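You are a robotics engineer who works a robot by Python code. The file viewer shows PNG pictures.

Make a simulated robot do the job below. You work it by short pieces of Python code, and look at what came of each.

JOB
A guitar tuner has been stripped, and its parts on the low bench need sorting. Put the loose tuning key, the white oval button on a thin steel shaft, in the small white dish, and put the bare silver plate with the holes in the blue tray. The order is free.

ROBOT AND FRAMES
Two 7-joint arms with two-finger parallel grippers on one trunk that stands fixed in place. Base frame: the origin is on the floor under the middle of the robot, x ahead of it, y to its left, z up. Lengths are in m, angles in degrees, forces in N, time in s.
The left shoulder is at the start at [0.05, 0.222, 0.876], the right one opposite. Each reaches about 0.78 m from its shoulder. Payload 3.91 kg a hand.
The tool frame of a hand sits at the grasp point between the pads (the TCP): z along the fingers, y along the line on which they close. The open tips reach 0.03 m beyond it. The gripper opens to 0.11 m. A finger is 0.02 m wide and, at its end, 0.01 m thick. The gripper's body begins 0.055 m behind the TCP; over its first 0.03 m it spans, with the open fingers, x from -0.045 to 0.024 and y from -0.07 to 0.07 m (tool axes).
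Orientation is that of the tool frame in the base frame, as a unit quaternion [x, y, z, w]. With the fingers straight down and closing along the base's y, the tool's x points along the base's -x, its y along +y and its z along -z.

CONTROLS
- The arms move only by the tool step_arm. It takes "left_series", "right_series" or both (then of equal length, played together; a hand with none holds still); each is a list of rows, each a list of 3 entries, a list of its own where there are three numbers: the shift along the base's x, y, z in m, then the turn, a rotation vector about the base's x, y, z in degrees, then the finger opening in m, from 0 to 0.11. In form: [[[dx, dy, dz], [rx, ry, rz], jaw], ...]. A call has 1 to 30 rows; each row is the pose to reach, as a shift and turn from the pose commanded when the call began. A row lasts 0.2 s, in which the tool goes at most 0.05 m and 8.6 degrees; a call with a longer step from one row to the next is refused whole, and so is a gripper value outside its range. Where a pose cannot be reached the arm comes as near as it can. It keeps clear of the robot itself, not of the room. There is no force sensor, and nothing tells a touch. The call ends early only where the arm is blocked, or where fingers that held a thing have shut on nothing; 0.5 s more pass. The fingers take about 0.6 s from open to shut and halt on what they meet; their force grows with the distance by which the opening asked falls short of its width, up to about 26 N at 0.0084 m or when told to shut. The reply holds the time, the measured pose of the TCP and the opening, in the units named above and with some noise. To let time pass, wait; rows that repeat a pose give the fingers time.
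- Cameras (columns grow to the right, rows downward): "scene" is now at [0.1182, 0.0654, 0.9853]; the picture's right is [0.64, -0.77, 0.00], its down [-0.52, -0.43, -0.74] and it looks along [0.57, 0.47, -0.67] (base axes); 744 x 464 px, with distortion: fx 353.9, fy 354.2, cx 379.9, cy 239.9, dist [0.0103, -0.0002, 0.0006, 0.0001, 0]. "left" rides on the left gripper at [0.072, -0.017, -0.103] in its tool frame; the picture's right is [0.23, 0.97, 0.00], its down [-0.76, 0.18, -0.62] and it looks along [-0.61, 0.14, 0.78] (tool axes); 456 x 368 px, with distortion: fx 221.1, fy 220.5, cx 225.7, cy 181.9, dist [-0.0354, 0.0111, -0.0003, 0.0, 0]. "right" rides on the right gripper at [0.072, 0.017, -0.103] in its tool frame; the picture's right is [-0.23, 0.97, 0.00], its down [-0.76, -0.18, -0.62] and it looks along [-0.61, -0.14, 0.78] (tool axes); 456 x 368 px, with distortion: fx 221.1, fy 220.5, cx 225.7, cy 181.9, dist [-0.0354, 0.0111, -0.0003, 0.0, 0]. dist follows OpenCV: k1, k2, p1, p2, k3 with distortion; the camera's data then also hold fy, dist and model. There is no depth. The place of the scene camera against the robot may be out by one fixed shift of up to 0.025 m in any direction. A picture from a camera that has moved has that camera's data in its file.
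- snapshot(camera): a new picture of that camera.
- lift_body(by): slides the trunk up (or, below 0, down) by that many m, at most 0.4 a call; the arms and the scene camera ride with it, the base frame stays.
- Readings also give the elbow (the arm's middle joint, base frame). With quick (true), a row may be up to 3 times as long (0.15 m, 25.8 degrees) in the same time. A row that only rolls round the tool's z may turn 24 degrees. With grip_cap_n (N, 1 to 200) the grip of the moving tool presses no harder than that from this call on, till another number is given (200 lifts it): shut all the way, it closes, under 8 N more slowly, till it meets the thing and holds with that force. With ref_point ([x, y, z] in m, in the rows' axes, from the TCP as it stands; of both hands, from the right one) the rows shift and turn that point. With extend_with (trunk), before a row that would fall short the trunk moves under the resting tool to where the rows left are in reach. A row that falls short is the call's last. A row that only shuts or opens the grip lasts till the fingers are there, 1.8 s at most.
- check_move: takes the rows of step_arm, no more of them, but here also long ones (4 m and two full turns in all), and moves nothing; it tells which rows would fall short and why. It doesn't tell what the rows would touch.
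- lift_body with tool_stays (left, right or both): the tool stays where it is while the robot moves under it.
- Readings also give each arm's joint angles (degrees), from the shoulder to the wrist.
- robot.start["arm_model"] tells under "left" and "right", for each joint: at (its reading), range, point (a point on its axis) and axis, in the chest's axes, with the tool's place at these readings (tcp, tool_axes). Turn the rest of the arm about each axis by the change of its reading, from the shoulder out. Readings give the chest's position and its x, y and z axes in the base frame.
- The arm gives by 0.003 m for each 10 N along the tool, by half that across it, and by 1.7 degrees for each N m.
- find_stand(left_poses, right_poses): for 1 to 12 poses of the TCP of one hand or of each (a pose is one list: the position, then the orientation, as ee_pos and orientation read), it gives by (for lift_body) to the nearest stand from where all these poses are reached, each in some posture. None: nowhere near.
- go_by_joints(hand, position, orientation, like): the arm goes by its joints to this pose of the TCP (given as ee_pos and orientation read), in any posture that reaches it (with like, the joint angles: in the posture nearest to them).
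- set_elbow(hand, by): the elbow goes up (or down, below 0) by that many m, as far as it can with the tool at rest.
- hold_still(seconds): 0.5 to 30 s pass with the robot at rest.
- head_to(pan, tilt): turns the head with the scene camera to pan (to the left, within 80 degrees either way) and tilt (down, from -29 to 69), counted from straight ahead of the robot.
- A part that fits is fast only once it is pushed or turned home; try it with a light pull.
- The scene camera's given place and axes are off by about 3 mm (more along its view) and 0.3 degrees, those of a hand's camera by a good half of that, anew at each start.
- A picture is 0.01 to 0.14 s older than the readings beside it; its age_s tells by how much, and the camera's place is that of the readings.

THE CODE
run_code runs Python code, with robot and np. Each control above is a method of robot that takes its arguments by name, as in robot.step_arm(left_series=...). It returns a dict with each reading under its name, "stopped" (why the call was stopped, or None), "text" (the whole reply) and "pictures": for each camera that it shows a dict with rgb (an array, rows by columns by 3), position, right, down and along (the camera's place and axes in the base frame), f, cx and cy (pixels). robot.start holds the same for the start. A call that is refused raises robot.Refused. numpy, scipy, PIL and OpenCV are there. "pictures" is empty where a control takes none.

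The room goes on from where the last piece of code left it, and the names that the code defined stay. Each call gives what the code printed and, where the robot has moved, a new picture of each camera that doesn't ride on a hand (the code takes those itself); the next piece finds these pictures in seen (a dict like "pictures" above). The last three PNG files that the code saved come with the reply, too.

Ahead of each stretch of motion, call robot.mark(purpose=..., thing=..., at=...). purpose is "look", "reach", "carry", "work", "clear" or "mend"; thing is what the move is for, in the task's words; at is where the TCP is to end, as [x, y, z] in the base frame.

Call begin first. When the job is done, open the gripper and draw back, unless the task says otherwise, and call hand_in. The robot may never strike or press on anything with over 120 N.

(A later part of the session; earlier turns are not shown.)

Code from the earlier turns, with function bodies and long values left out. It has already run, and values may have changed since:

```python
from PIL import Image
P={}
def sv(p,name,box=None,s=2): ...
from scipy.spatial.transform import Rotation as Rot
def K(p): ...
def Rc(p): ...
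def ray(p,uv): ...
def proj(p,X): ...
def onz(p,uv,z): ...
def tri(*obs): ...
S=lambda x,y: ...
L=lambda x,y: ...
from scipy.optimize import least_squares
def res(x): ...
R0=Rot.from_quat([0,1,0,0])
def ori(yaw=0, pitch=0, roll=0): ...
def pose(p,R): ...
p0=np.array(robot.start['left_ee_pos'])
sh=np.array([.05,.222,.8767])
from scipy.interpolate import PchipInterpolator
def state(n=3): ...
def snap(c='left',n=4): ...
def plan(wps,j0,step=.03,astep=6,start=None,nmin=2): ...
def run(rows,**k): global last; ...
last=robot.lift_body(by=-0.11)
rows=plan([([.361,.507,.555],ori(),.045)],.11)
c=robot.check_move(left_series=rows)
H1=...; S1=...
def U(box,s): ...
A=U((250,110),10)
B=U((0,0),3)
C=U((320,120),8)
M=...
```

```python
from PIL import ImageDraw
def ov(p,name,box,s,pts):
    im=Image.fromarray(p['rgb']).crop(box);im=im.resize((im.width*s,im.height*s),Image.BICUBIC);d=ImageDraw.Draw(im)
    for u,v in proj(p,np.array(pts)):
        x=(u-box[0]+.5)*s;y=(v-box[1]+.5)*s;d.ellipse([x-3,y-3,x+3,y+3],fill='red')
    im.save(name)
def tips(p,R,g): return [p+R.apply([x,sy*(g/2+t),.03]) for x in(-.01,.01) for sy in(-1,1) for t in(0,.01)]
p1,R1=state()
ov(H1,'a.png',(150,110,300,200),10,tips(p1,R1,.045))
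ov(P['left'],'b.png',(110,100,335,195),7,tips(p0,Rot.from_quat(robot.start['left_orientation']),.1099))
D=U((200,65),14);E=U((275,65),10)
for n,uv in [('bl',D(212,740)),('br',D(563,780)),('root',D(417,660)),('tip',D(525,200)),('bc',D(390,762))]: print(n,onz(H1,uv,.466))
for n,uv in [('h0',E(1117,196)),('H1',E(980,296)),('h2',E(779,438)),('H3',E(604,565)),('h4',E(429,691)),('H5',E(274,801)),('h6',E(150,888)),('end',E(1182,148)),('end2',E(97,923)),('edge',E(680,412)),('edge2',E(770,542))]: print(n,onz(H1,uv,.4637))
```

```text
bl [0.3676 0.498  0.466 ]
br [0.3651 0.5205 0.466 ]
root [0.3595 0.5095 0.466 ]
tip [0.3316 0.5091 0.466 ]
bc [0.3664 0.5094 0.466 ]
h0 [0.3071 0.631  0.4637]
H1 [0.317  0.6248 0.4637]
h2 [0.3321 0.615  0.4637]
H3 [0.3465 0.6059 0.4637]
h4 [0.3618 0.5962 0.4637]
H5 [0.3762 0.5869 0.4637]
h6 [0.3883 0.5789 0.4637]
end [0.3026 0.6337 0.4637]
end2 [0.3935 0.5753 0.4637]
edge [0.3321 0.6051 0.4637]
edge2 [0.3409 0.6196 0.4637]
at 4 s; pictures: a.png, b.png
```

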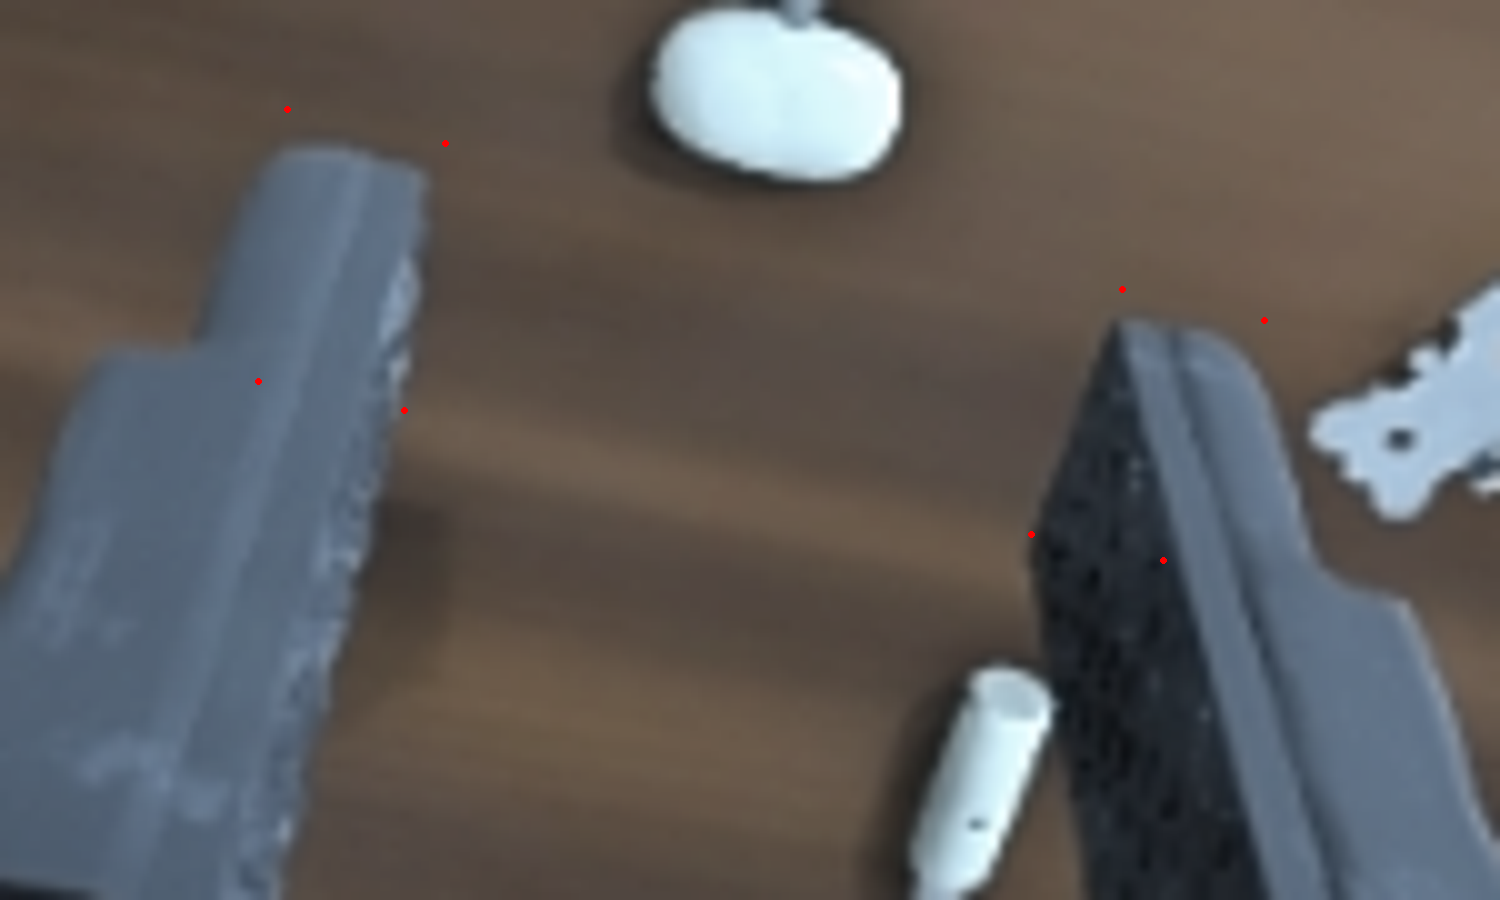

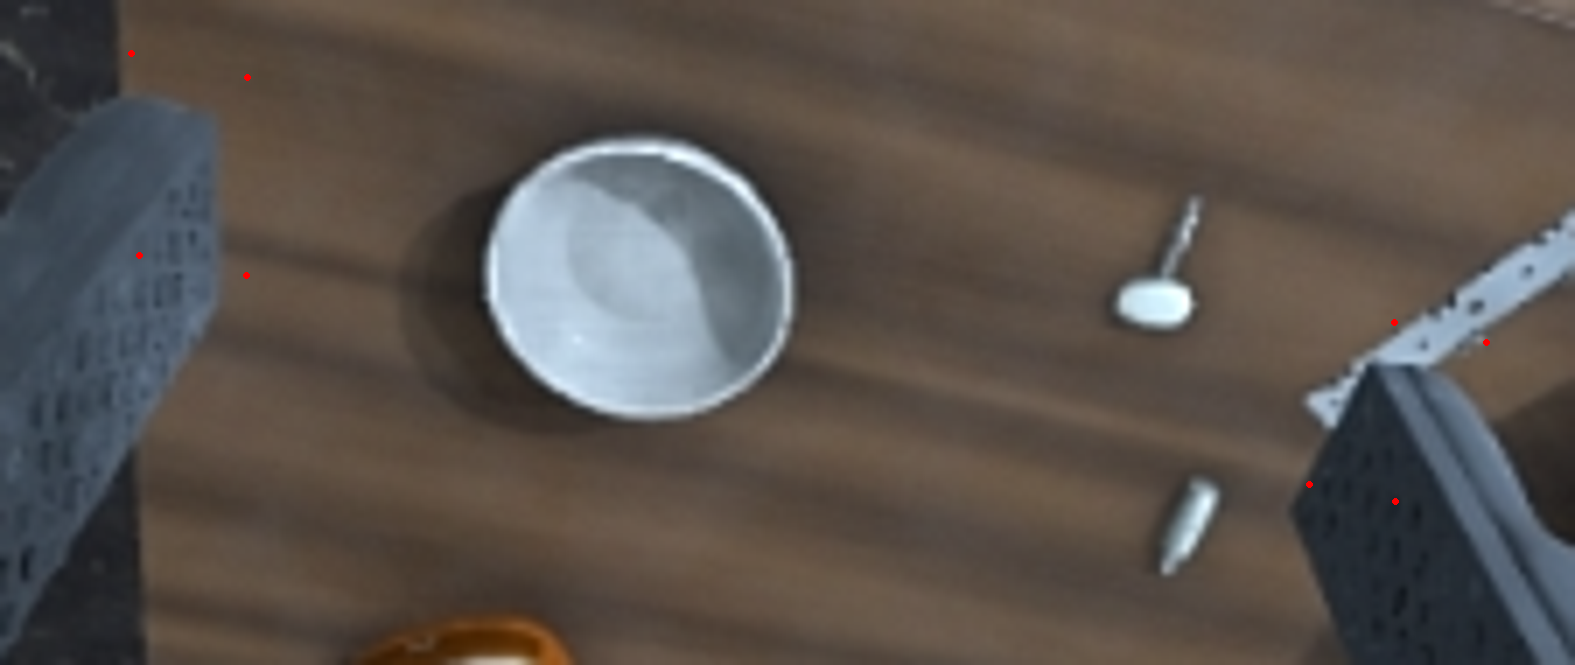

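```python
rs=[robot.snapshot(camera='left') for _ in range(8)]
print(rs[0].keys(),rs[0]['text'])
print(np.array([np.r_[r['pictures']['left']['position'],r['pictures']['left']['along']] for r in rs]))
cs=[robot.check_move(left_series=[[[0,0,-.01],[0,0,0],.045]]) for _ in range(2)]
print(cs[0].keys())
```

```text
dict_keys(['stopped', 'text', 'taken', 'pictures']) taken
[[ 0.2895  0.4912  0.6559  0.6085  0.1356 -0.7819]
 [ 0.2895  0.4912  0.6559  0.6085  0.1356 -0.7819]
 [ 0.2895  0.4912  0.6559  0.6085  0.1356 -0.7819]
 [ 0.2895  0.4912  0.6559  0.6085  0.1356 -0.7819]
 [ 0.2895  0.4912  0.6559  0.6085  0.1356 -0.7819]
 [ 0.2895  0.4912  0.6559  0.6085  0.1356 -0.7819]
 [ 0.2895  0.4912  0.6559  0.6085  0.1356 -0.7819]
 [ 0.2895  0.4912  0.6559  0.6085  0.1356 -0.7819]]
dict_keys(['stopped', 'text', 'every row is in reach', 'pictures'])
at 4 s; pictures: scene
```

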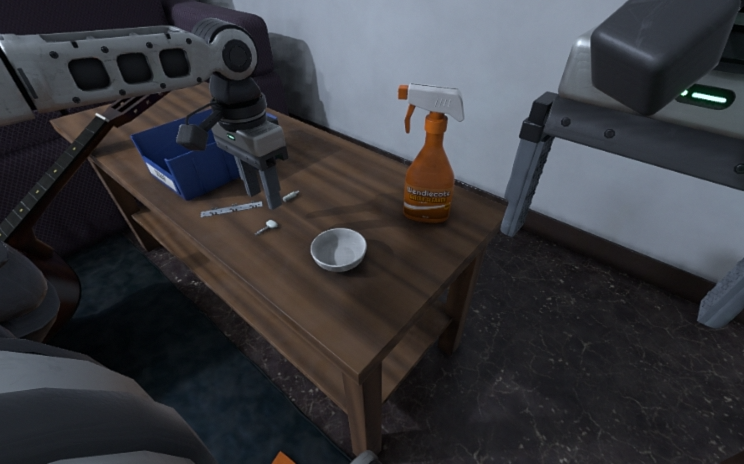

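```python
F0=U((110,100),7);F1=U((150,110),10)
Rs0=Rot.from_quat(robot.start['left_orientation'])
def res(x):
    r=[]
    for p,R,g,uvs in [(P['left'],Rs0,.1099,[F0(215,118),F0(1372,364),F0(219,305),F0(1292,512)]),(H1,R1,.045,[F1(428,176),F1(1117,320),None,F1(1028,562)])]:
        for (sy,w),uv in zip([(-1,0),(1,0),(-1,1),(1,1)],uvs):
            if uv is None: continue
            r+=list(proj(p,p['position']+R.apply(x[:3]+[(.5-w)*x[3],sy*g/2,0]))[0]-uv)
    return r
s=least_squares(res,[-.072,.017,.133,.02]);print(s.x,s.fun)
tipc=s.x[:3];print('tip now',H1['position']+R1.apply(tipc))
# dish rim fit
rim0=[F0(486,270),F0(640,136),F0(795,290),F0(645,421),F0(530,175),F0(745,183),F0(752,382),F0(530,372)]
rim1=[B(10,141),B(150,188),B(250,285),B(279,360),B(250,445),B(170,473),B(50,435)]
def res(x): return [np.linalg.norm(onz(p,uv,x[2])[:2]-x[:2])-x[3] for p,l in[(P['left'],rim0),(H1,rim1)] for uv in l]
s=least_squares(res,[.377,.358,.495,.04]);print(s.x,s.fun)
```

```text
[-0.0727  0.0157  0.1304  0.0191] [-0.0266  0.0828  0.1469 -0.4053 -0.3914  0.2785  0.0974  0.3981  0.6937
  0.1361 -0.397   0.1766 -0.149  -0.6982]
tip now [0.3622 0.5063 0.5254]
[0.3828 0.3591 0.4905 0.0435] [-0.0006  0.0008 -0.0006  0.0009 -0.0004 -0.0005 -0.0003  0.0002 -0.0007
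  0.0005  0.0012  0.0005 -0.0016 -0.0003  0.001 ]
at 4 s; pictures: none, as the robot has not moved
```

```python
Rcmd=ori()
def tipnow(p=None,R=None):
    p=p or snap(n=1);R=R or Rcmd
    return p['position']+R.apply(tipc)
def tcp_of(tip,R): return np.array(tip)-R.apply([0,0,.03])
def go(wps,j0,check=False,step=.03,astep=6,nmin=2,start=None,**k):
    global Rcmd
    st=(tcp_of(tipnow() if start is None else start,Rcmd),Rcmd)
    rows=plan([(tcp_of(t,R),R,j) for t,R,j in wps],j0,step=step,astep=astep,start=st,nmin=nmin)
    c=robot.check_move(left_series=rows)
    if check or 'every row' not in c['text']:
        print(len(rows),c['text']);return rows
    run(rows,**k);Rcmd=wps[-1][1];print('tip',tipnow())
robot.mark(purpose='reach',thing='loose tuning key',at=[.365,.509,.493])
go([([.365,.5093,.49],ori(),.04),([.365,.5093,.4637],ori(),.038)],.045,step=.015)
H2=snap();S2=snap('scene');sv(H2,'b.png',(150,60,310,200),8);sv(S2,'a.png',(190,170,320,250),10)
```

```text
{'stopped': None, 't': 5.6, 'left_ee_pos': [0.3633, 0.51, 0.495], 'left_orientation': [0.0, 1.0, 0.0, 0.001], 'left_finger_gap': 0.0388, 'left_joint angles': [33.3, 85.7, -45.0, 92.4, 86.0, -78.5, 5.5], 'left_elbow': [0.0828, 0.5193, 0.7438], 'chest position': [-0.001, 0.0001, 0.7656]}
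tip [0.3654 0.5097 0.4676]
at 6 s; pictures: scene, b.png, a.png
```

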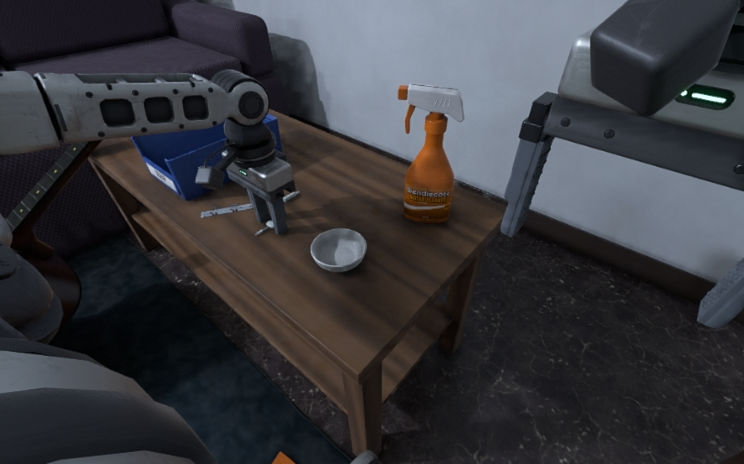

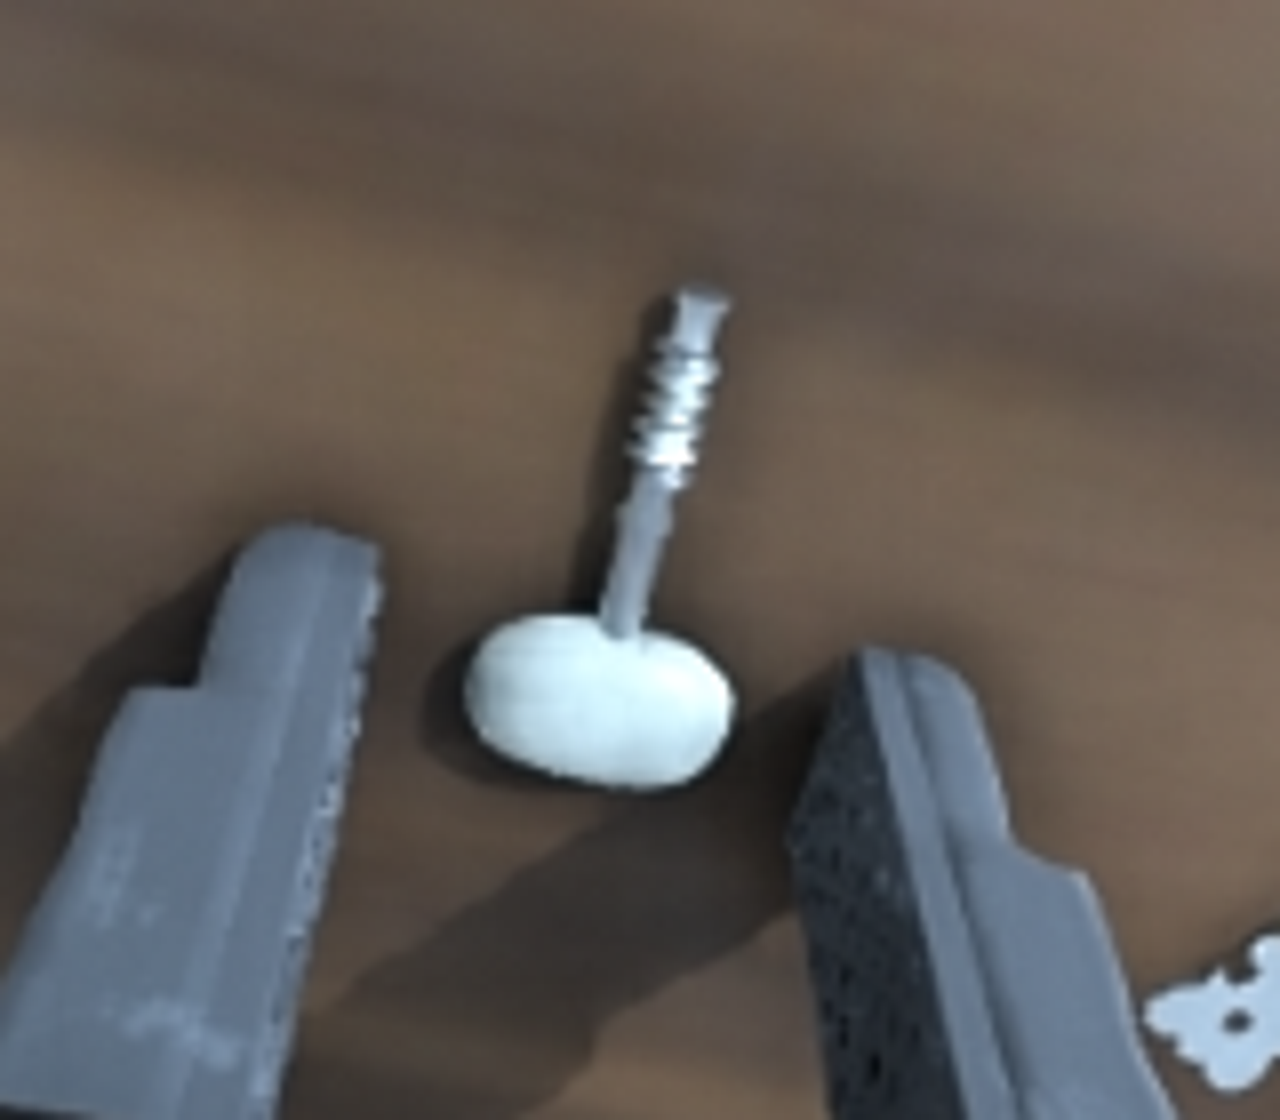

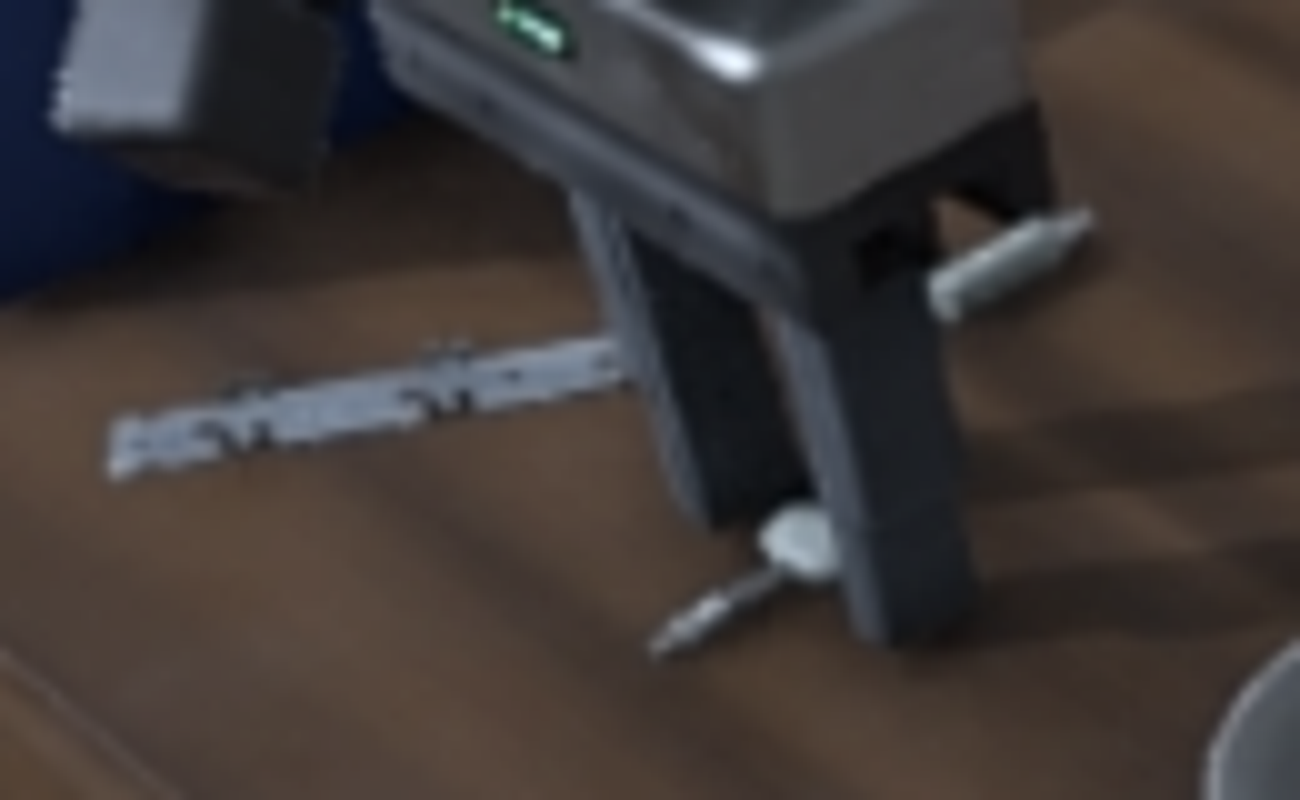

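```python
am=robot.start['arm_model']['left']
def fk(q,chest):
    p=np.array(am['tcp'],float);R=Rot.from_matrix(np.array(am['tool_axes']).T)
    for i in range(6,-1,-1):
        a=np.array(am['axis'][i]);a=a/np.linalg.norm(a);r=Rot.from_rotvec(a*np.radians(q[i]-am['at'][i]));o=np.array(am['point'][i])
        p=o+r.apply(p-o);R=r*R
    return p+chest,R
for q in [[48.5,112.8,-35.4,134.8,111.3,-90.1,29.4],[38.0,89.2,-41.5,95.7,89.3,-86.5,6.1],last['left_joint angles']]:
    p,R=fk(q,np.array([-.0007,.0004,.7655]));print(p,(R*R0.inv()).as_rotvec(degrees=True))
print(H2['position'],snap(n=1)['position'])
G=U((150,60),8)
for n,a,b in [('bl',D(212,740),G(466,688)),('br',D(563,780),G(736,708)),('root',D(417,660),G(620,633)),('tip',D(525,200),G(704,293)),('bc',D(390,762),G(601,702)),('h6',E(150,888),G(1238,1020))]: print(n,tri((H1,a),(H2,b)))
for n,a,b in [('bc',A(250,333),G(601,702)),('tip',A(308,184),G(704,293))]: print(n,tri((P['left'],a),(H2,b)))
sv(H2,'c.png',None,3)
```

```text
[0.2417 0.3765 0.6646] [0.0088 0.035  0.0379]
[0.3599 0.5077 0.5534] [-0.2765 -0.0533 -0.1286]
[0.3638 0.5104 0.4942] [-0.152  -0.0467 -0.0204]
[0.2927 0.494  0.598 ] [0.2927 0.494  0.598 ]
bl (array([0.3678, 0.4985, 0.4653]), [np.float64(0.0005013094829619831), np.float64(0.0005013094829617705)])
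br (array([0.366 , 0.5216, 0.463 ]), [np.float64(0.0007477168838541693), np.float64(0.0007477168838542922)])
root (array([0.359 , 0.5098, 0.4671]), [np.float64(0.000476180313515094), np.float64(0.0004761803135153368)])
tip (array([0.332 , 0.5098, 0.4637]), [np.float64(0.000495026400915854), np.float64(0.000495026400916206)])
bc (array([0.3665, 0.5099, 0.4655]), [np.float64(0.0005217372840375575), np.float64(0.0005217372840376728)])
h6 (array([0.3864, 0.5781, 0.4666]), [np.float64(0.0006456646842584613), np.float64(0.0006456646842585644)])
bc (array([0.3684, 0.5109, 0.4622]), [np.float64(5.3129251201887964e-05), np.float64(5.312925120188449e-05)])
tip (array([0.3327, 0.5101, 0.4629]), [np.float64(0.0007418627167127751), np.float64(0.0007418627167127081)])
at 6 s; pictures: c.png
```

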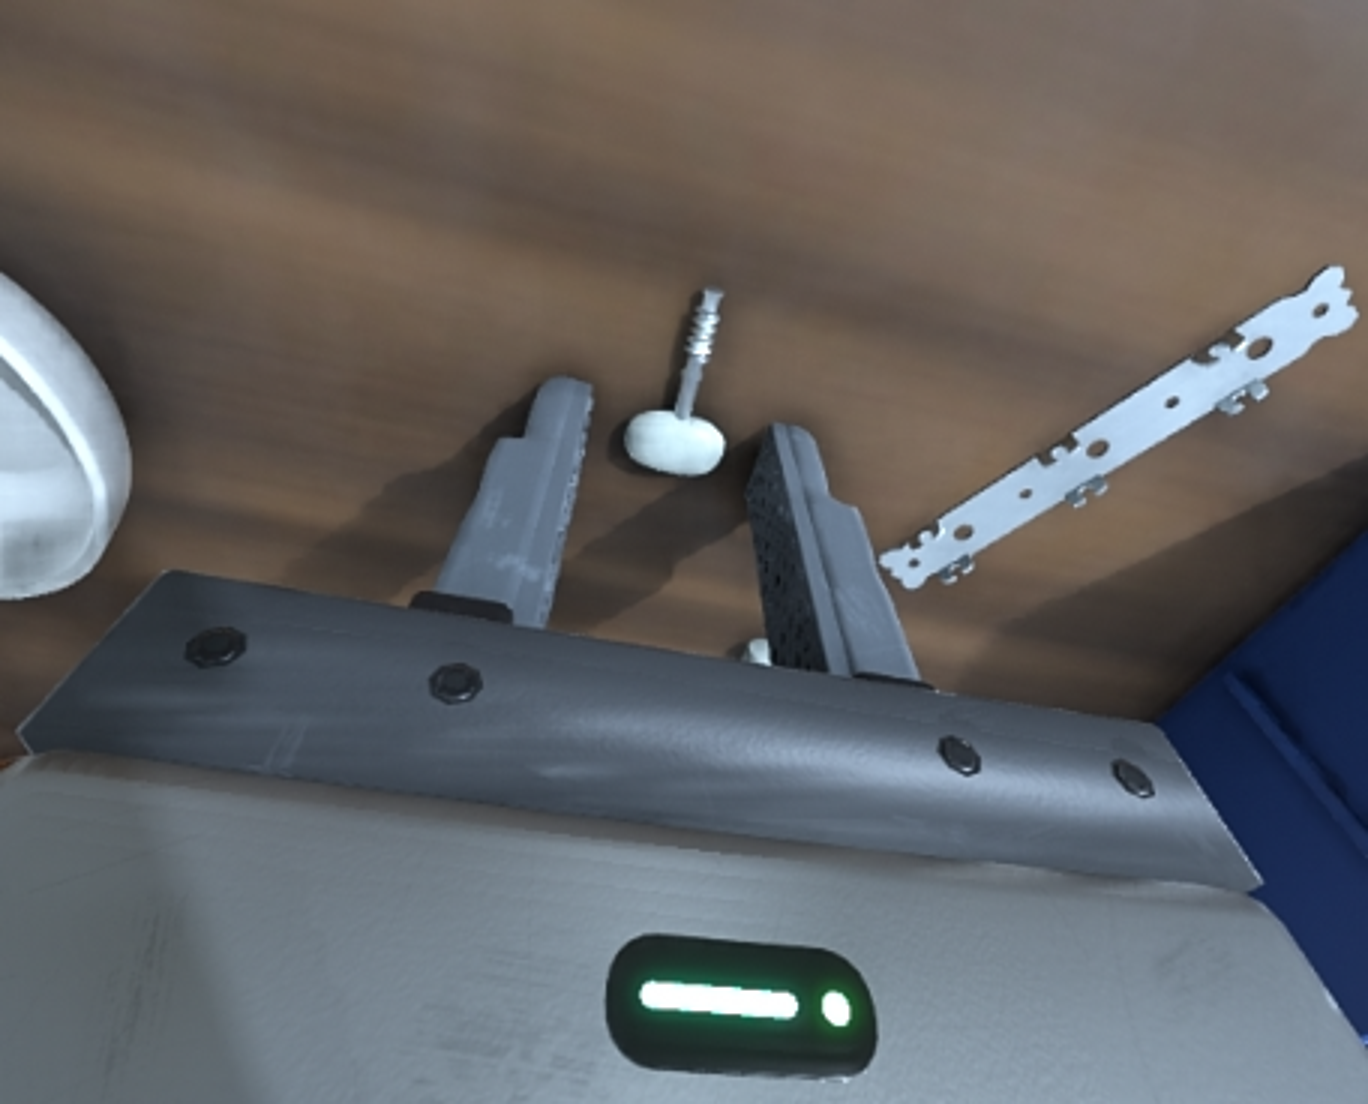

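```python
cmd=np.array([.3635,.5104,.4917]);Rcmd=ori()
run([[[0,0,.002],[0,0,0],.032],[[0,0,.002],[0,0,0],0.0]],grip_cap_n=12)
cmd=cmd+[0,0,.002]
print(fk(last['left_joint angles'],np.array([-.0007,.0004,.7655]))[0])
H3=snap();sv(H3,'b.png',(150,60,310,200),7)
```

```text
{'stopped': None, 't': 7.1, 'left_ee_pos': [0.3634, 0.5096, 0.4949], 'left_orientation': [-0.001, 1.0, 0.001, 0.0], 'left_finger_gap': 0.0207, 'left_joint angles': [33.3, 85.7, -45.0, 92.6, 85.8, -78.6, 5.8], 'left_elbow': [0.0828, 0.5193, 0.7438], 'chest position': [-0.0008, 0.0004, 0.7654]}
[0.3636 0.5099 0.4943]
at 7 s; pictures: scene, b.png
```

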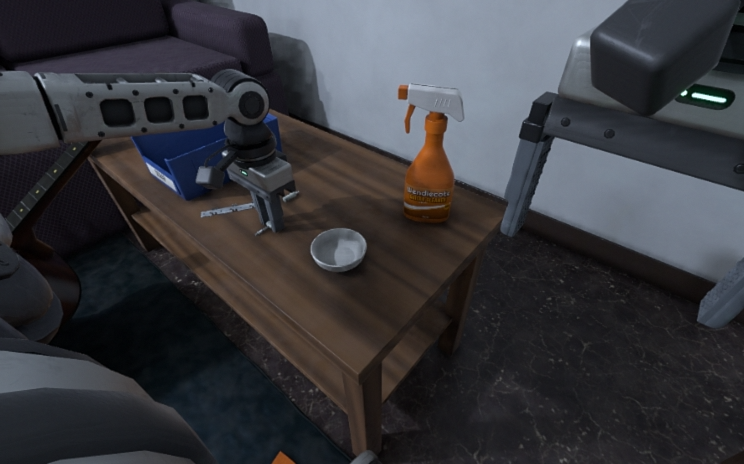

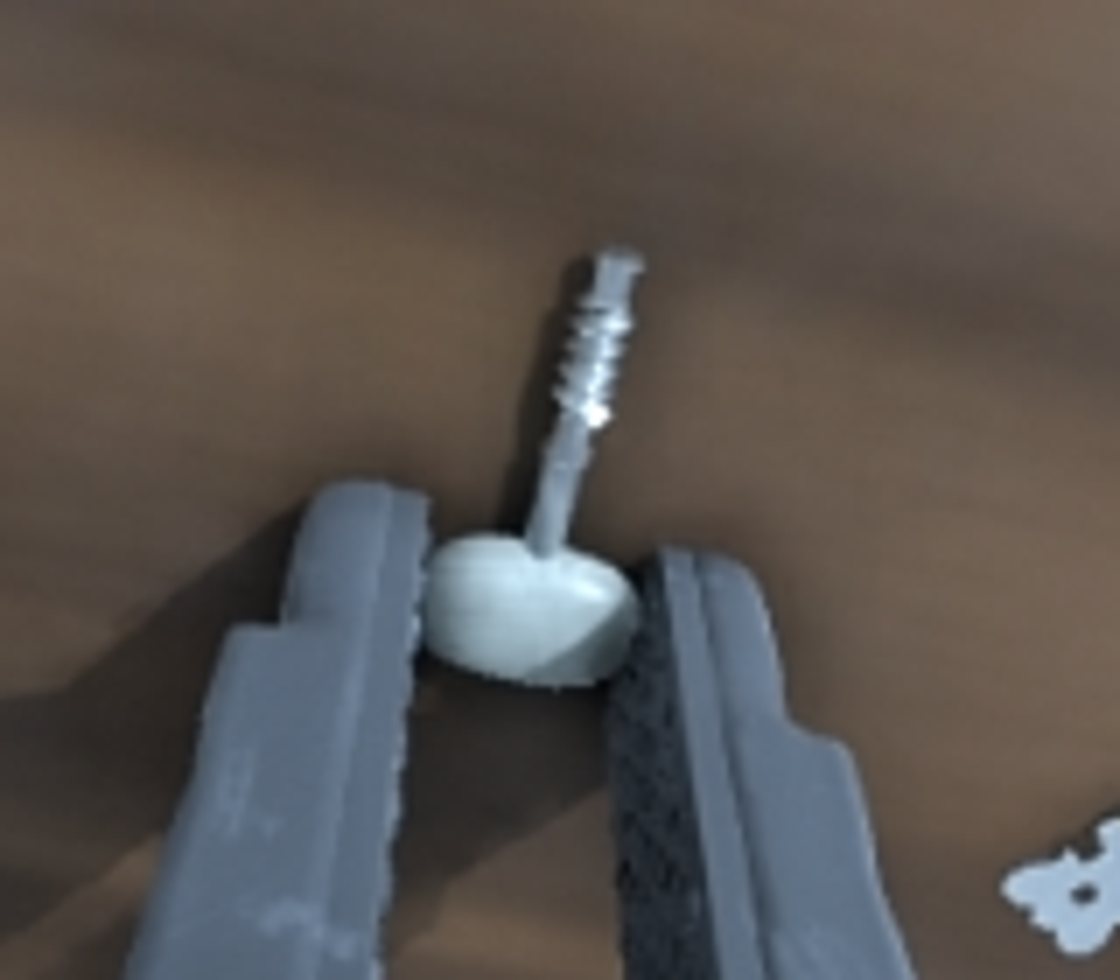

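```python
CH=np.array([-.0007,.0004,.7655])
def mv(wps,j0,check=False,step=.03,astep=6,nmin=2,**k):
    global cmd,Rcmd
    rows=plan(wps,j0,step=step,astep=astep,start=(cmd,Rcmd),nmin=nmin)
    c=robot.check_move(left_series=rows)
    if check or 'every row' not in c['text']:
        print(len(rows),c['text']);return False
    run(rows,**k);cmd=np.array(wps[-1][0],float);Rcmd=wps[-1][1]
    print('cmd',cmd,'fk',fk(last['left_joint angles'],CH)[0]);return last['stopped'] is None
robot.mark(purpose='carry',thing='loose tuning key to the small white dish',at=[.386,.359,.503])
mv([([.3635,.507,.525],ori(),0),([.373,.45,.562],ori(),0),([.384,.375,.56],ori(),0),([.386,.359,.54],ori(),0)],0,step=.028)
H4=snap();S4=snap('scene');sv(H4,'b.png',(130,40,330,210),7);sv(S4,'a.png',(280,190,400,290),9)
```

```text
{'stopped': None, 't': 9.6, 'left_ee_pos': [0.3866, 0.3585, 0.5402], 'left_orientation': [-0.001, 1.0, 0.001, 0.0], 'left_finger_gap': 0.0207, 'left_joint angles': [43.8, 71.0, -42.6, 111.0, 78.2, -97.4, 33.4], 'left_elbow': [0.1358, 0.4969, 0.6961], 'chest position': [-0.0007, 0.0005, 0.7659]}
cmd [0.386 0.359 0.54 ] fk [0.3857 0.3589 0.5394]
at 10 s; pictures: scene, b.png, a.png
```

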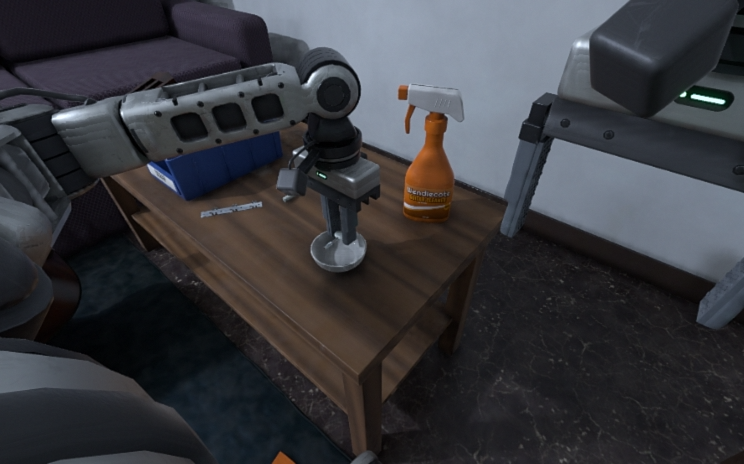

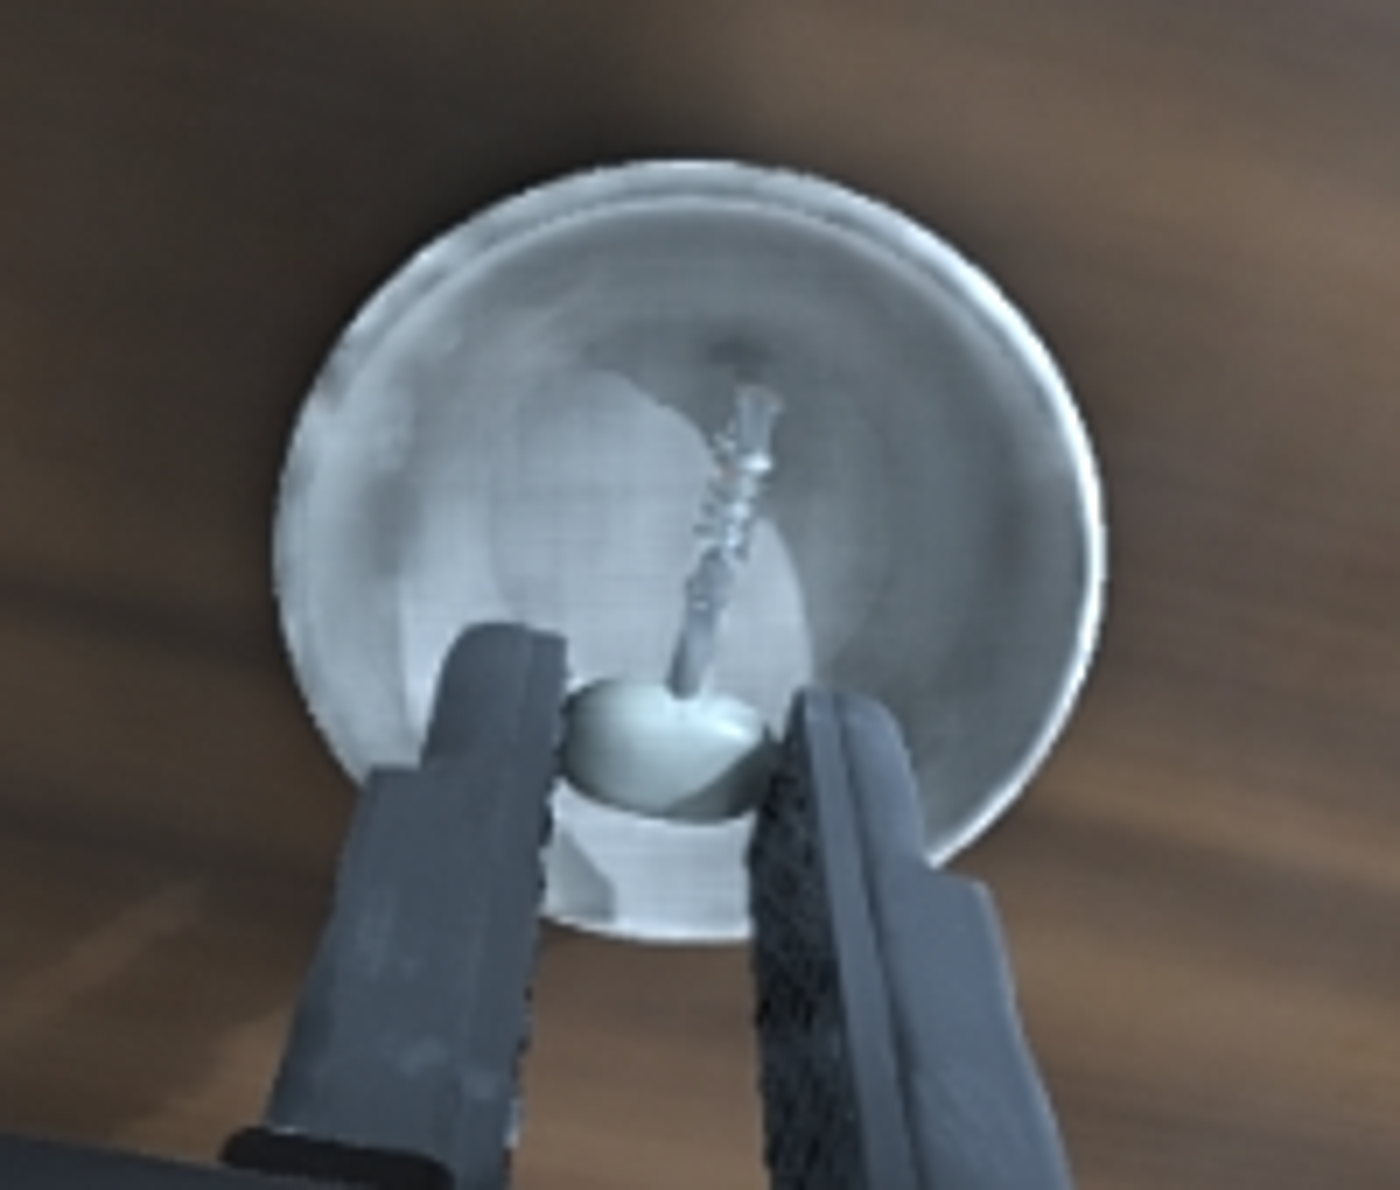

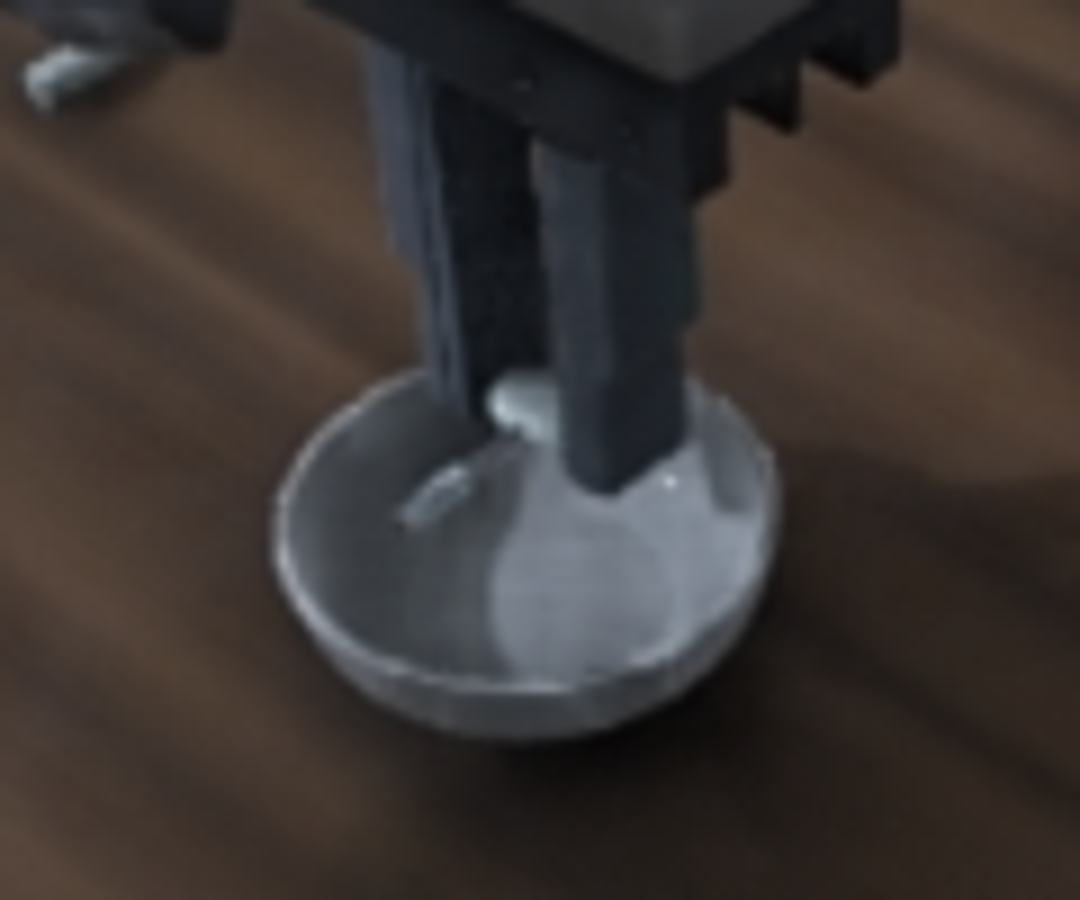

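```python
Q=U((130,40),7)
rim4=[Q(690,158),Q(274,550),Q(1106,550),Q(680,943),Q(400,270),Q(980,290),Q(1020,790),Q(340,760)]
def res(x): return [np.linalg.norm(onz(p,uv,x[2])[:2]-x[:2])-x[3] for p,l in[(P['left'],rim0),(H1,rim1[:1]+rim1[4:]),(H4,rim4)] for uv in l]
s=least_squares(res,[.377,.358,.495,.04]);print(s.x,s.fun)
for z in [.466,.468,.47,.472]:
    f=np.array([onz(H4,uv,z) for uv in [Q(490,520),Q(890,530),Q(520,400),Q(850,640),Q(515,610),Q(840,390),Q(690,320)]])
    t=least_squares(lambda x:np.linalg.norm(f[:,:2]-x[:2],axis=1)-x[2],[.38,.36,.02]);print(z,t.x)
print(tipnow())
```

```text
[0.3827 0.3586 0.4916 0.0431] [-0.0008  0.0014  0.0002  0.0008 -0.0002  0.0004  0.0002 -0.0001 -0.0004
 -0.0008 -0.0004  0.      0.0001  0.0003 -0.      0.0002  0.0003 -0.0014
  0.0002  0.    ]
0.466 [0.3839 0.359  0.024 ]
0.468 [0.3831 0.3588 0.0237]
0.47 [0.3823 0.3585 0.0234]
0.472 [0.3816 0.3583 0.0231]
[0.3881 0.3565 0.5134]
at 10 s; pictures: none, as the robot has not moved
```

```python
mv([([.3865,.3598,.503],ori(),0)],0,step=.014)
robot.mark(purpose='clear',thing='loose tuning key',at=[.386,.362,.545])
run([[[0,0,0],[0,0,0],.03]])
H5=snap();sv(H5,'b.png',(130,40,330,210),6)
```

```text
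{'stopped': None, 't': 10.8, 'left_ee_pos': [0.3863, 0.3589, 0.5028], 'left_orientation': [-0.001, 1.0, 0.001, 0.0], 'left_finger_gap': 0.0207, 'left_joint angles': [39.6, 70.4, -44.6, 109.5, 74.8, -92.0, 32.6], 'left_elbow': [0.1321, 0.4996, 0.6901], 'chest position': [-0.0007, 0.0005, 0.7659]}
cmd [0.3865 0.3598 0.503 ] fk [0.3855 0.36   0.5018]
{'stopped': None, 't': 11.4, 'left_ee_pos': [0.3862, 0.359, 0.5031], 'left_orientation': [-0.001, 1.0, 0.001, 0.0], 'left_finger_gap': 0.0286, 'left_joint angles': [39.6, 70.4, -44.5, 109.6, 74.8, -92.0, 32.6], 'left_elbow': [0.1321, 0.4996, 0.6901], 'chest position': [-0.0007, 0.0005, 0.7659]}
at 11 s; pictures: scene, b.png
```

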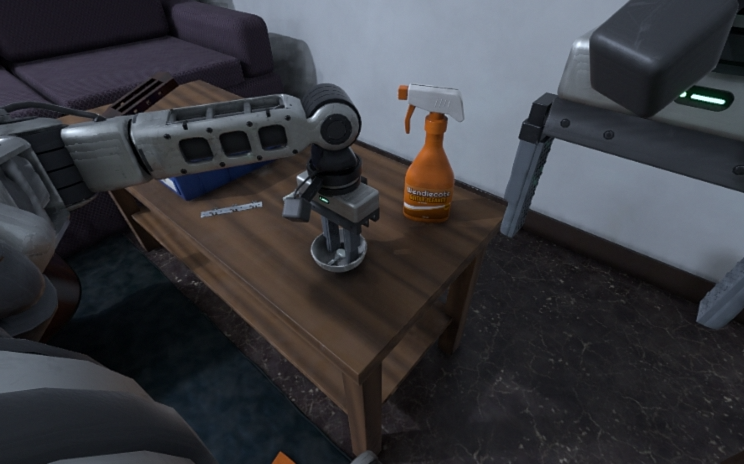

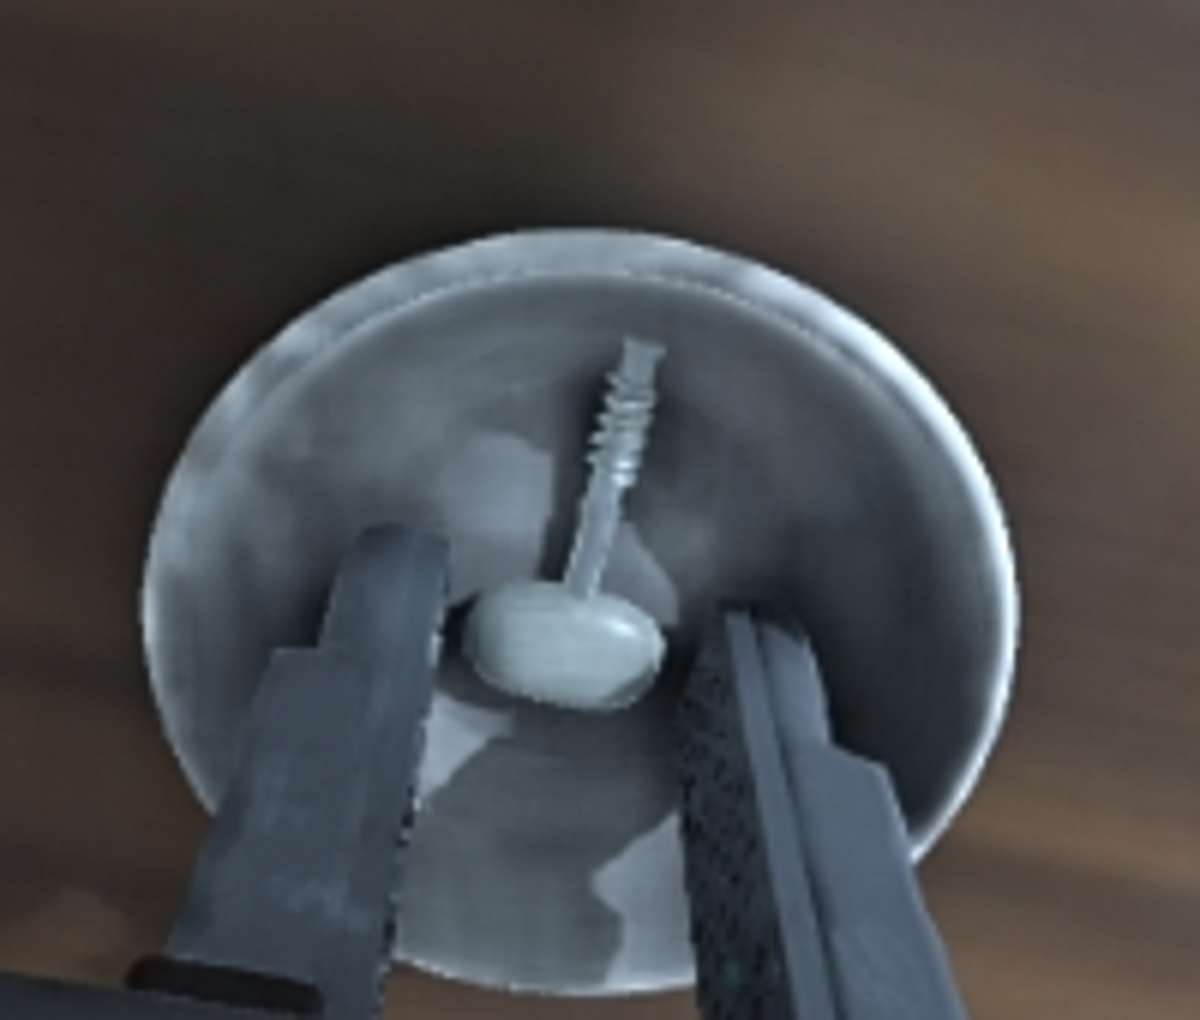

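```python
T=U((190,170),10)
known=[([.3664,.5094,.4665],S(717,688),T(815,540)),([.3316,.5091,.466],S(645,742),T(652,642)),([.3026,.6337,.4637],S(396,637),T(108,444)),([.3935,.5753,.4637],S(671,585),T(722,338)),([.4624,.5501,.4675],S(835,521),T(1092,210)),([.3827,.3586,.4916],S(1018,817),U((280,190),9)(527,520))]
def adj(p,x):
    q=dict(p);r=Rot.from_rotvec(x[3:6]);q['position']=p['position']+x[:3]
    for k in['right','down','along']:q[k]=r.apply(p[k])
    return q
def res(x):
    r=[]
    for X,a,b in known: r+=list(proj(adj(P['scene'],x),np.array(X))[0]-a)+list(proj(adj(S1,x),np.array(X))[0]-b)
    return r+list(x[3:]/.01)
sx=least_squares(res,np.zeros(6));print(sx.x,sx.fun);sx=sx.x
s0=adj(P['scene'],sx);s1=adj(S1,sx)
W=U((145,135),8)
for n,uv in[('near front bottom',W(492,866)),('near back bottom',W(1168,492))]: print(n,onz(s0,uv,.463))
print('nfb L',onz(P['left'],C(378,134),.463),onz(H1,B(1345,310),.463))
print('near top',tri((s0,W(375,615)),(P['left'],C(567,303))))
print('near top lip',tri((s0,W(341,601)),(P['left'],C(608,306))))
print('far top lip',tri((s0,W(92,412)),(P['left'],C(1064,412))))
print('front wall top',tri((s0,W(168,535)),(P['left'],C(935,326))))
for z in[.545,.55]:
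    print(z,'near back top',onz(s0,W(1130,238),z),'far front',onz(s0,W(84,398),z),'far edge',onz(P['left'],C(530,955),z),onz(P['left'],C(1080,445),z),'near edge',onz(P['left'],C(280,655),z),onz(H1,B(1220,805),z),onz(H1,B(1365,698),z))
sv(S1,'a.png',(40,60,300,220),5)
```

```text
[ 0.0064 -0.0072 -0.0147  0.0003 -0.0009  0.0042] [-0.0194  0.1689  0.3429  0.2857 -0.1847 -0.1166 -0.1039  0.4638  0.0458
  0.0263 -0.0945 -0.0074 -0.1955 -0.4023  0.0541  0.1418 -0.0412 -0.4621
 -0.0336  0.2356  0.035   0.1874  0.1256 -0.5638  0.0322 -0.0859  0.4164]
near front bottom [0.3087 0.6932 0.463 ]
near back bottom [0.5329 0.6911 0.463 ]
nfb L [0.3089 0.6933 0.463 ] [0.3079 0.6953 0.463 ]
near top (array([0.3078, 0.6932, 0.5468]), [np.float64(3.022918970982812e-06), np.float64(3.022918970950241e-06)])
near top lip (array([0.3038, 0.6978, 0.5516]), [np.float64(0.0005107438462911146), np.float64(0.0005107438462912434)])
far top lip (array([0.3017, 0.8174, 0.556 ]), [np.float64(0.0010176087518658748), np.float64(0.001017608751865874)])
front wall top (array([0.3084, 0.8345, 0.5045]), [np.float64(0.0006259611710252857), np.float64(0.0006259611710254186)])
0.545 near back top [0.5421 0.6979 0.545 ] far front [0.307  0.8454 0.545 ] far edge [0.5179 0.8482 0.545 ] [0.3145 0.846  0.545 ] near edge [0.4206 0.6947 0.545 ] [0.4391 0.702  0.545 ] [0.3844 0.7012 0.545 ]
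0.55 near back top [0.5372 0.6904 0.55  ] far front [0.3049 0.8361 0.55  ] far edge [0.5126 0.8408 0.55  ] [0.3124 0.8387 0.55  ] near edge [0.4169 0.6897 0.55  ] [0.4323 0.6925 0.55  ] [0.3801 0.6917 0.55  ]
at 11 s; pictures: a.png
```

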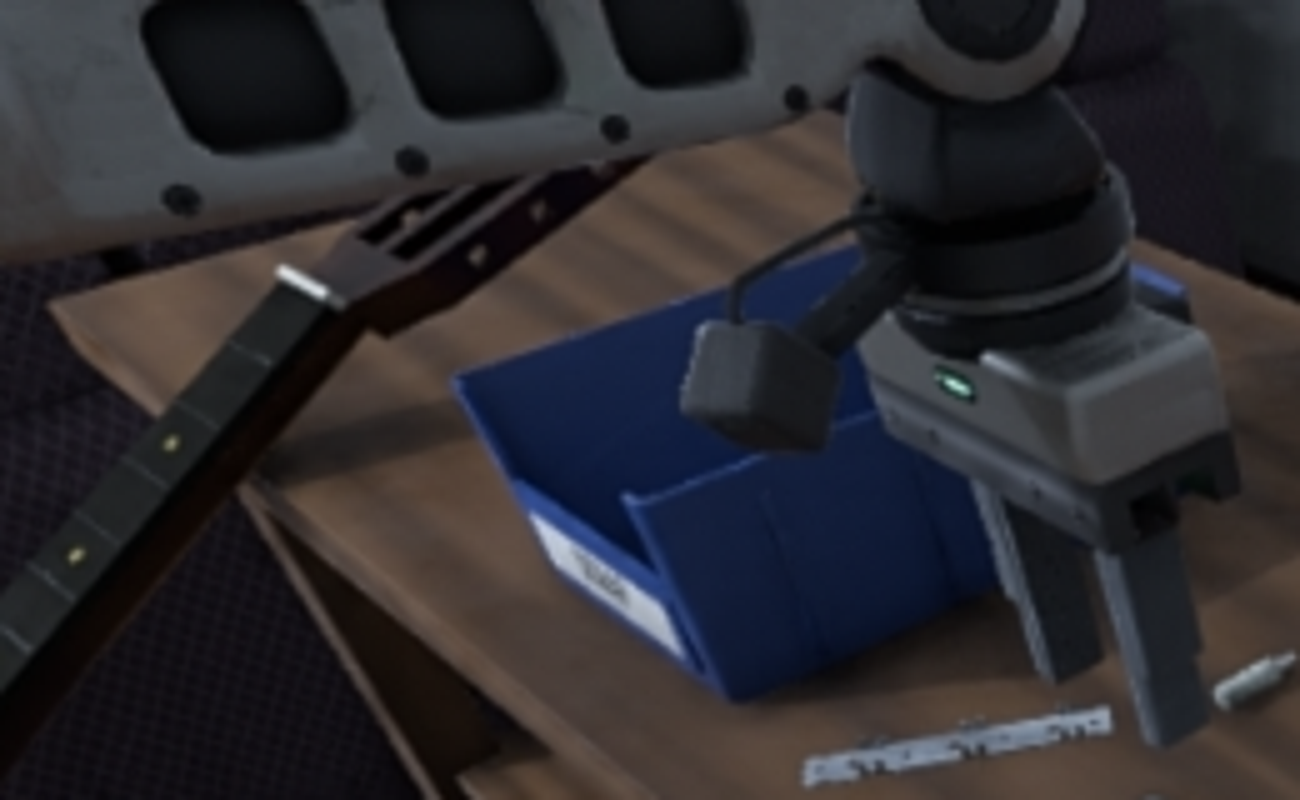

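```python
tp=H1['position']-R1.apply([.072,-.017,-.103])
print('rail corner',onz(H1,B(170,571),tp[2]+.055)-tp,onz(H1,B(1155,725),tp[2]+.055)-tp)
def boxpts(lo,hi,st=.006):
    g=np.stack(np.meshgrid(*[np.linspace(a,b,max(2,int((b-a)/st)+1)) for a,b in zip(lo,hi)]),-1).reshape(-1,3)
    m=(np.isclose(g,lo)|np.isclose(g,hi)).any(1);return g[m]
GP=np.vstack([boxpts([-.011,-.03,-.055],[.011,.03,.03]),boxpts([-.045,-.06,-.105],[.026,.06,-.055]),boxpts([.055,-.045,-.14],[.105,.008,-.085])])
PL=boxpts([-.050,-.0085,.023],[.058,.0085,.03])
walls=[([.304,.692,.46],[.535,.701,.55]),([.304,.83,.46],[.535,.842,.55]),([.304,.692,.46],[.313,.842,.508]),([.522,.692,.46],[.535,.842,.55])]
def clr(X):
    return min(np.linalg.norm(np.maximum(np.maximum(np.array(lo)-X,X-np.array(hi)),0),axis=1).min() for lo,hi in walls)
SH=np.array([.0493,.2226,.7655])
def wd(p,R): return np.linalg.norm(p-R.apply([0,0,.19])-SH)
print('grasp',clr(np.array([.350,.603,.4943])+ori(-32.7).apply(GP)),wd(np.array([.350,.603,.4943]),ori(-32.7)))
out=[]
for yaw in range(-40,21,10):
  for pt in range(0,31,3):
    for ro in range(0,25,3):
      R=ori(yaw,pt,ro);pl=R.apply(PL);gp=R.apply(GP)
      z=.4695-min(pl[:,2].min(),gp[:,2].min())
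      for x in[.37,.38,.39]:
        for y in[.75,.76,.77,.78,.79]:
          p=np.array([x,y,z]);w=wd(p,R)
          if w>.572 or w<.555: continue
          c=min(clr(p+gp),clr(p+pl))
          if c>.007: out.append((z+pl[:,2].mean()-.0035-.468,c,w,yaw,pt,ro,x,y,z))
out.sort();print(np.array(out[:25]))
```

```text
rail corner [-0.0202 -0.0558  0.055 ] [-0.021   0.0537  0.055 ]
grasp 0.024463104750862552 0.49164833977142636
[[ 0.0184  0.0082  0.5704 20.     18.      3.      0.37    0.75    0.5163]
 [ 0.0206  0.0103  0.57   20.     21.      0.      0.37    0.75    0.5183]
 [ 0.021   0.0081  0.5714 10.     21.      3.      0.37    0.75    0.5187]
 [ 0.021   0.0084  0.5637 20.     21.      3.      0.37    0.75    0.5187]
 [ 0.021   0.0084  0.5684 20.     21.      3.      0.38    0.75    0.5187]
 [ 0.0232  0.0102  0.5636 20.     24.      0.      0.37    0.75    0.5205]
 [ 0.0232  0.0102  0.568  20.     24.      0.      0.38    0.75    0.5205]
 [ 0.0236  0.0077  0.5662 20.     24.      3.      0.37    0.76    0.5209]
 [ 0.0236  0.0077  0.5707 20.     24.      3.      0.38    0.76    0.5209]
 [ 0.0236  0.008   0.5663 10.     24.      3.      0.37    0.75    0.5209]
 [ 0.0236  0.008   0.5708 10.     24.      3.      0.38    0.75    0.5209]
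 [ 0.0236  0.0083  0.5574 20.     24.      3.      0.37    0.75    0.5209]
 [ 0.0236  0.0083  0.562  20.     24.      3.      0.38    0.75    0.5209]
 [ 0.0236  0.0083  0.5667 20.     24.      3.      0.39    0.75    0.5209]
 [ 0.0256  0.0098  0.5575 20.     27.      0.      0.37    0.75    0.5226]
 [ 0.0256  0.0098  0.5618 20.     27.      0.      0.38    0.75    0.5226]
 [ 0.0256  0.0098  0.5663 20.     27.      0.      0.39    0.75    0.5226]
 [ 0.0256  0.0098  0.5664 20.     27.      0.      0.37    0.76    0.5226]
 [ 0.0256  0.0098  0.5688 10.     27.      0.      0.37    0.75    0.5226]
 [ 0.0256  0.0098  0.5707 20.     27.      0.      0.38    0.76    0.5226]
 [ 0.026   0.0071  0.5706 10.     27.      3.      0.37    0.76    0.5229]
 [ 0.026   0.0073  0.5602 20.     27.      3.      0.37    0.76    0.5229]
 [ 0.026   0.0073  0.5646 20.     27.      3.      0.38    0.76    0.5229]
 [ 0.026   0.0073  0.5692 20.     27.      3.      0.39    0.76    0.5229]
 [ 0.026   0.0076  0.5616 10.     27.      3.      0.37    0.75    0.5229]]
at 11 s; pictures: none, as the robot has not moved
```

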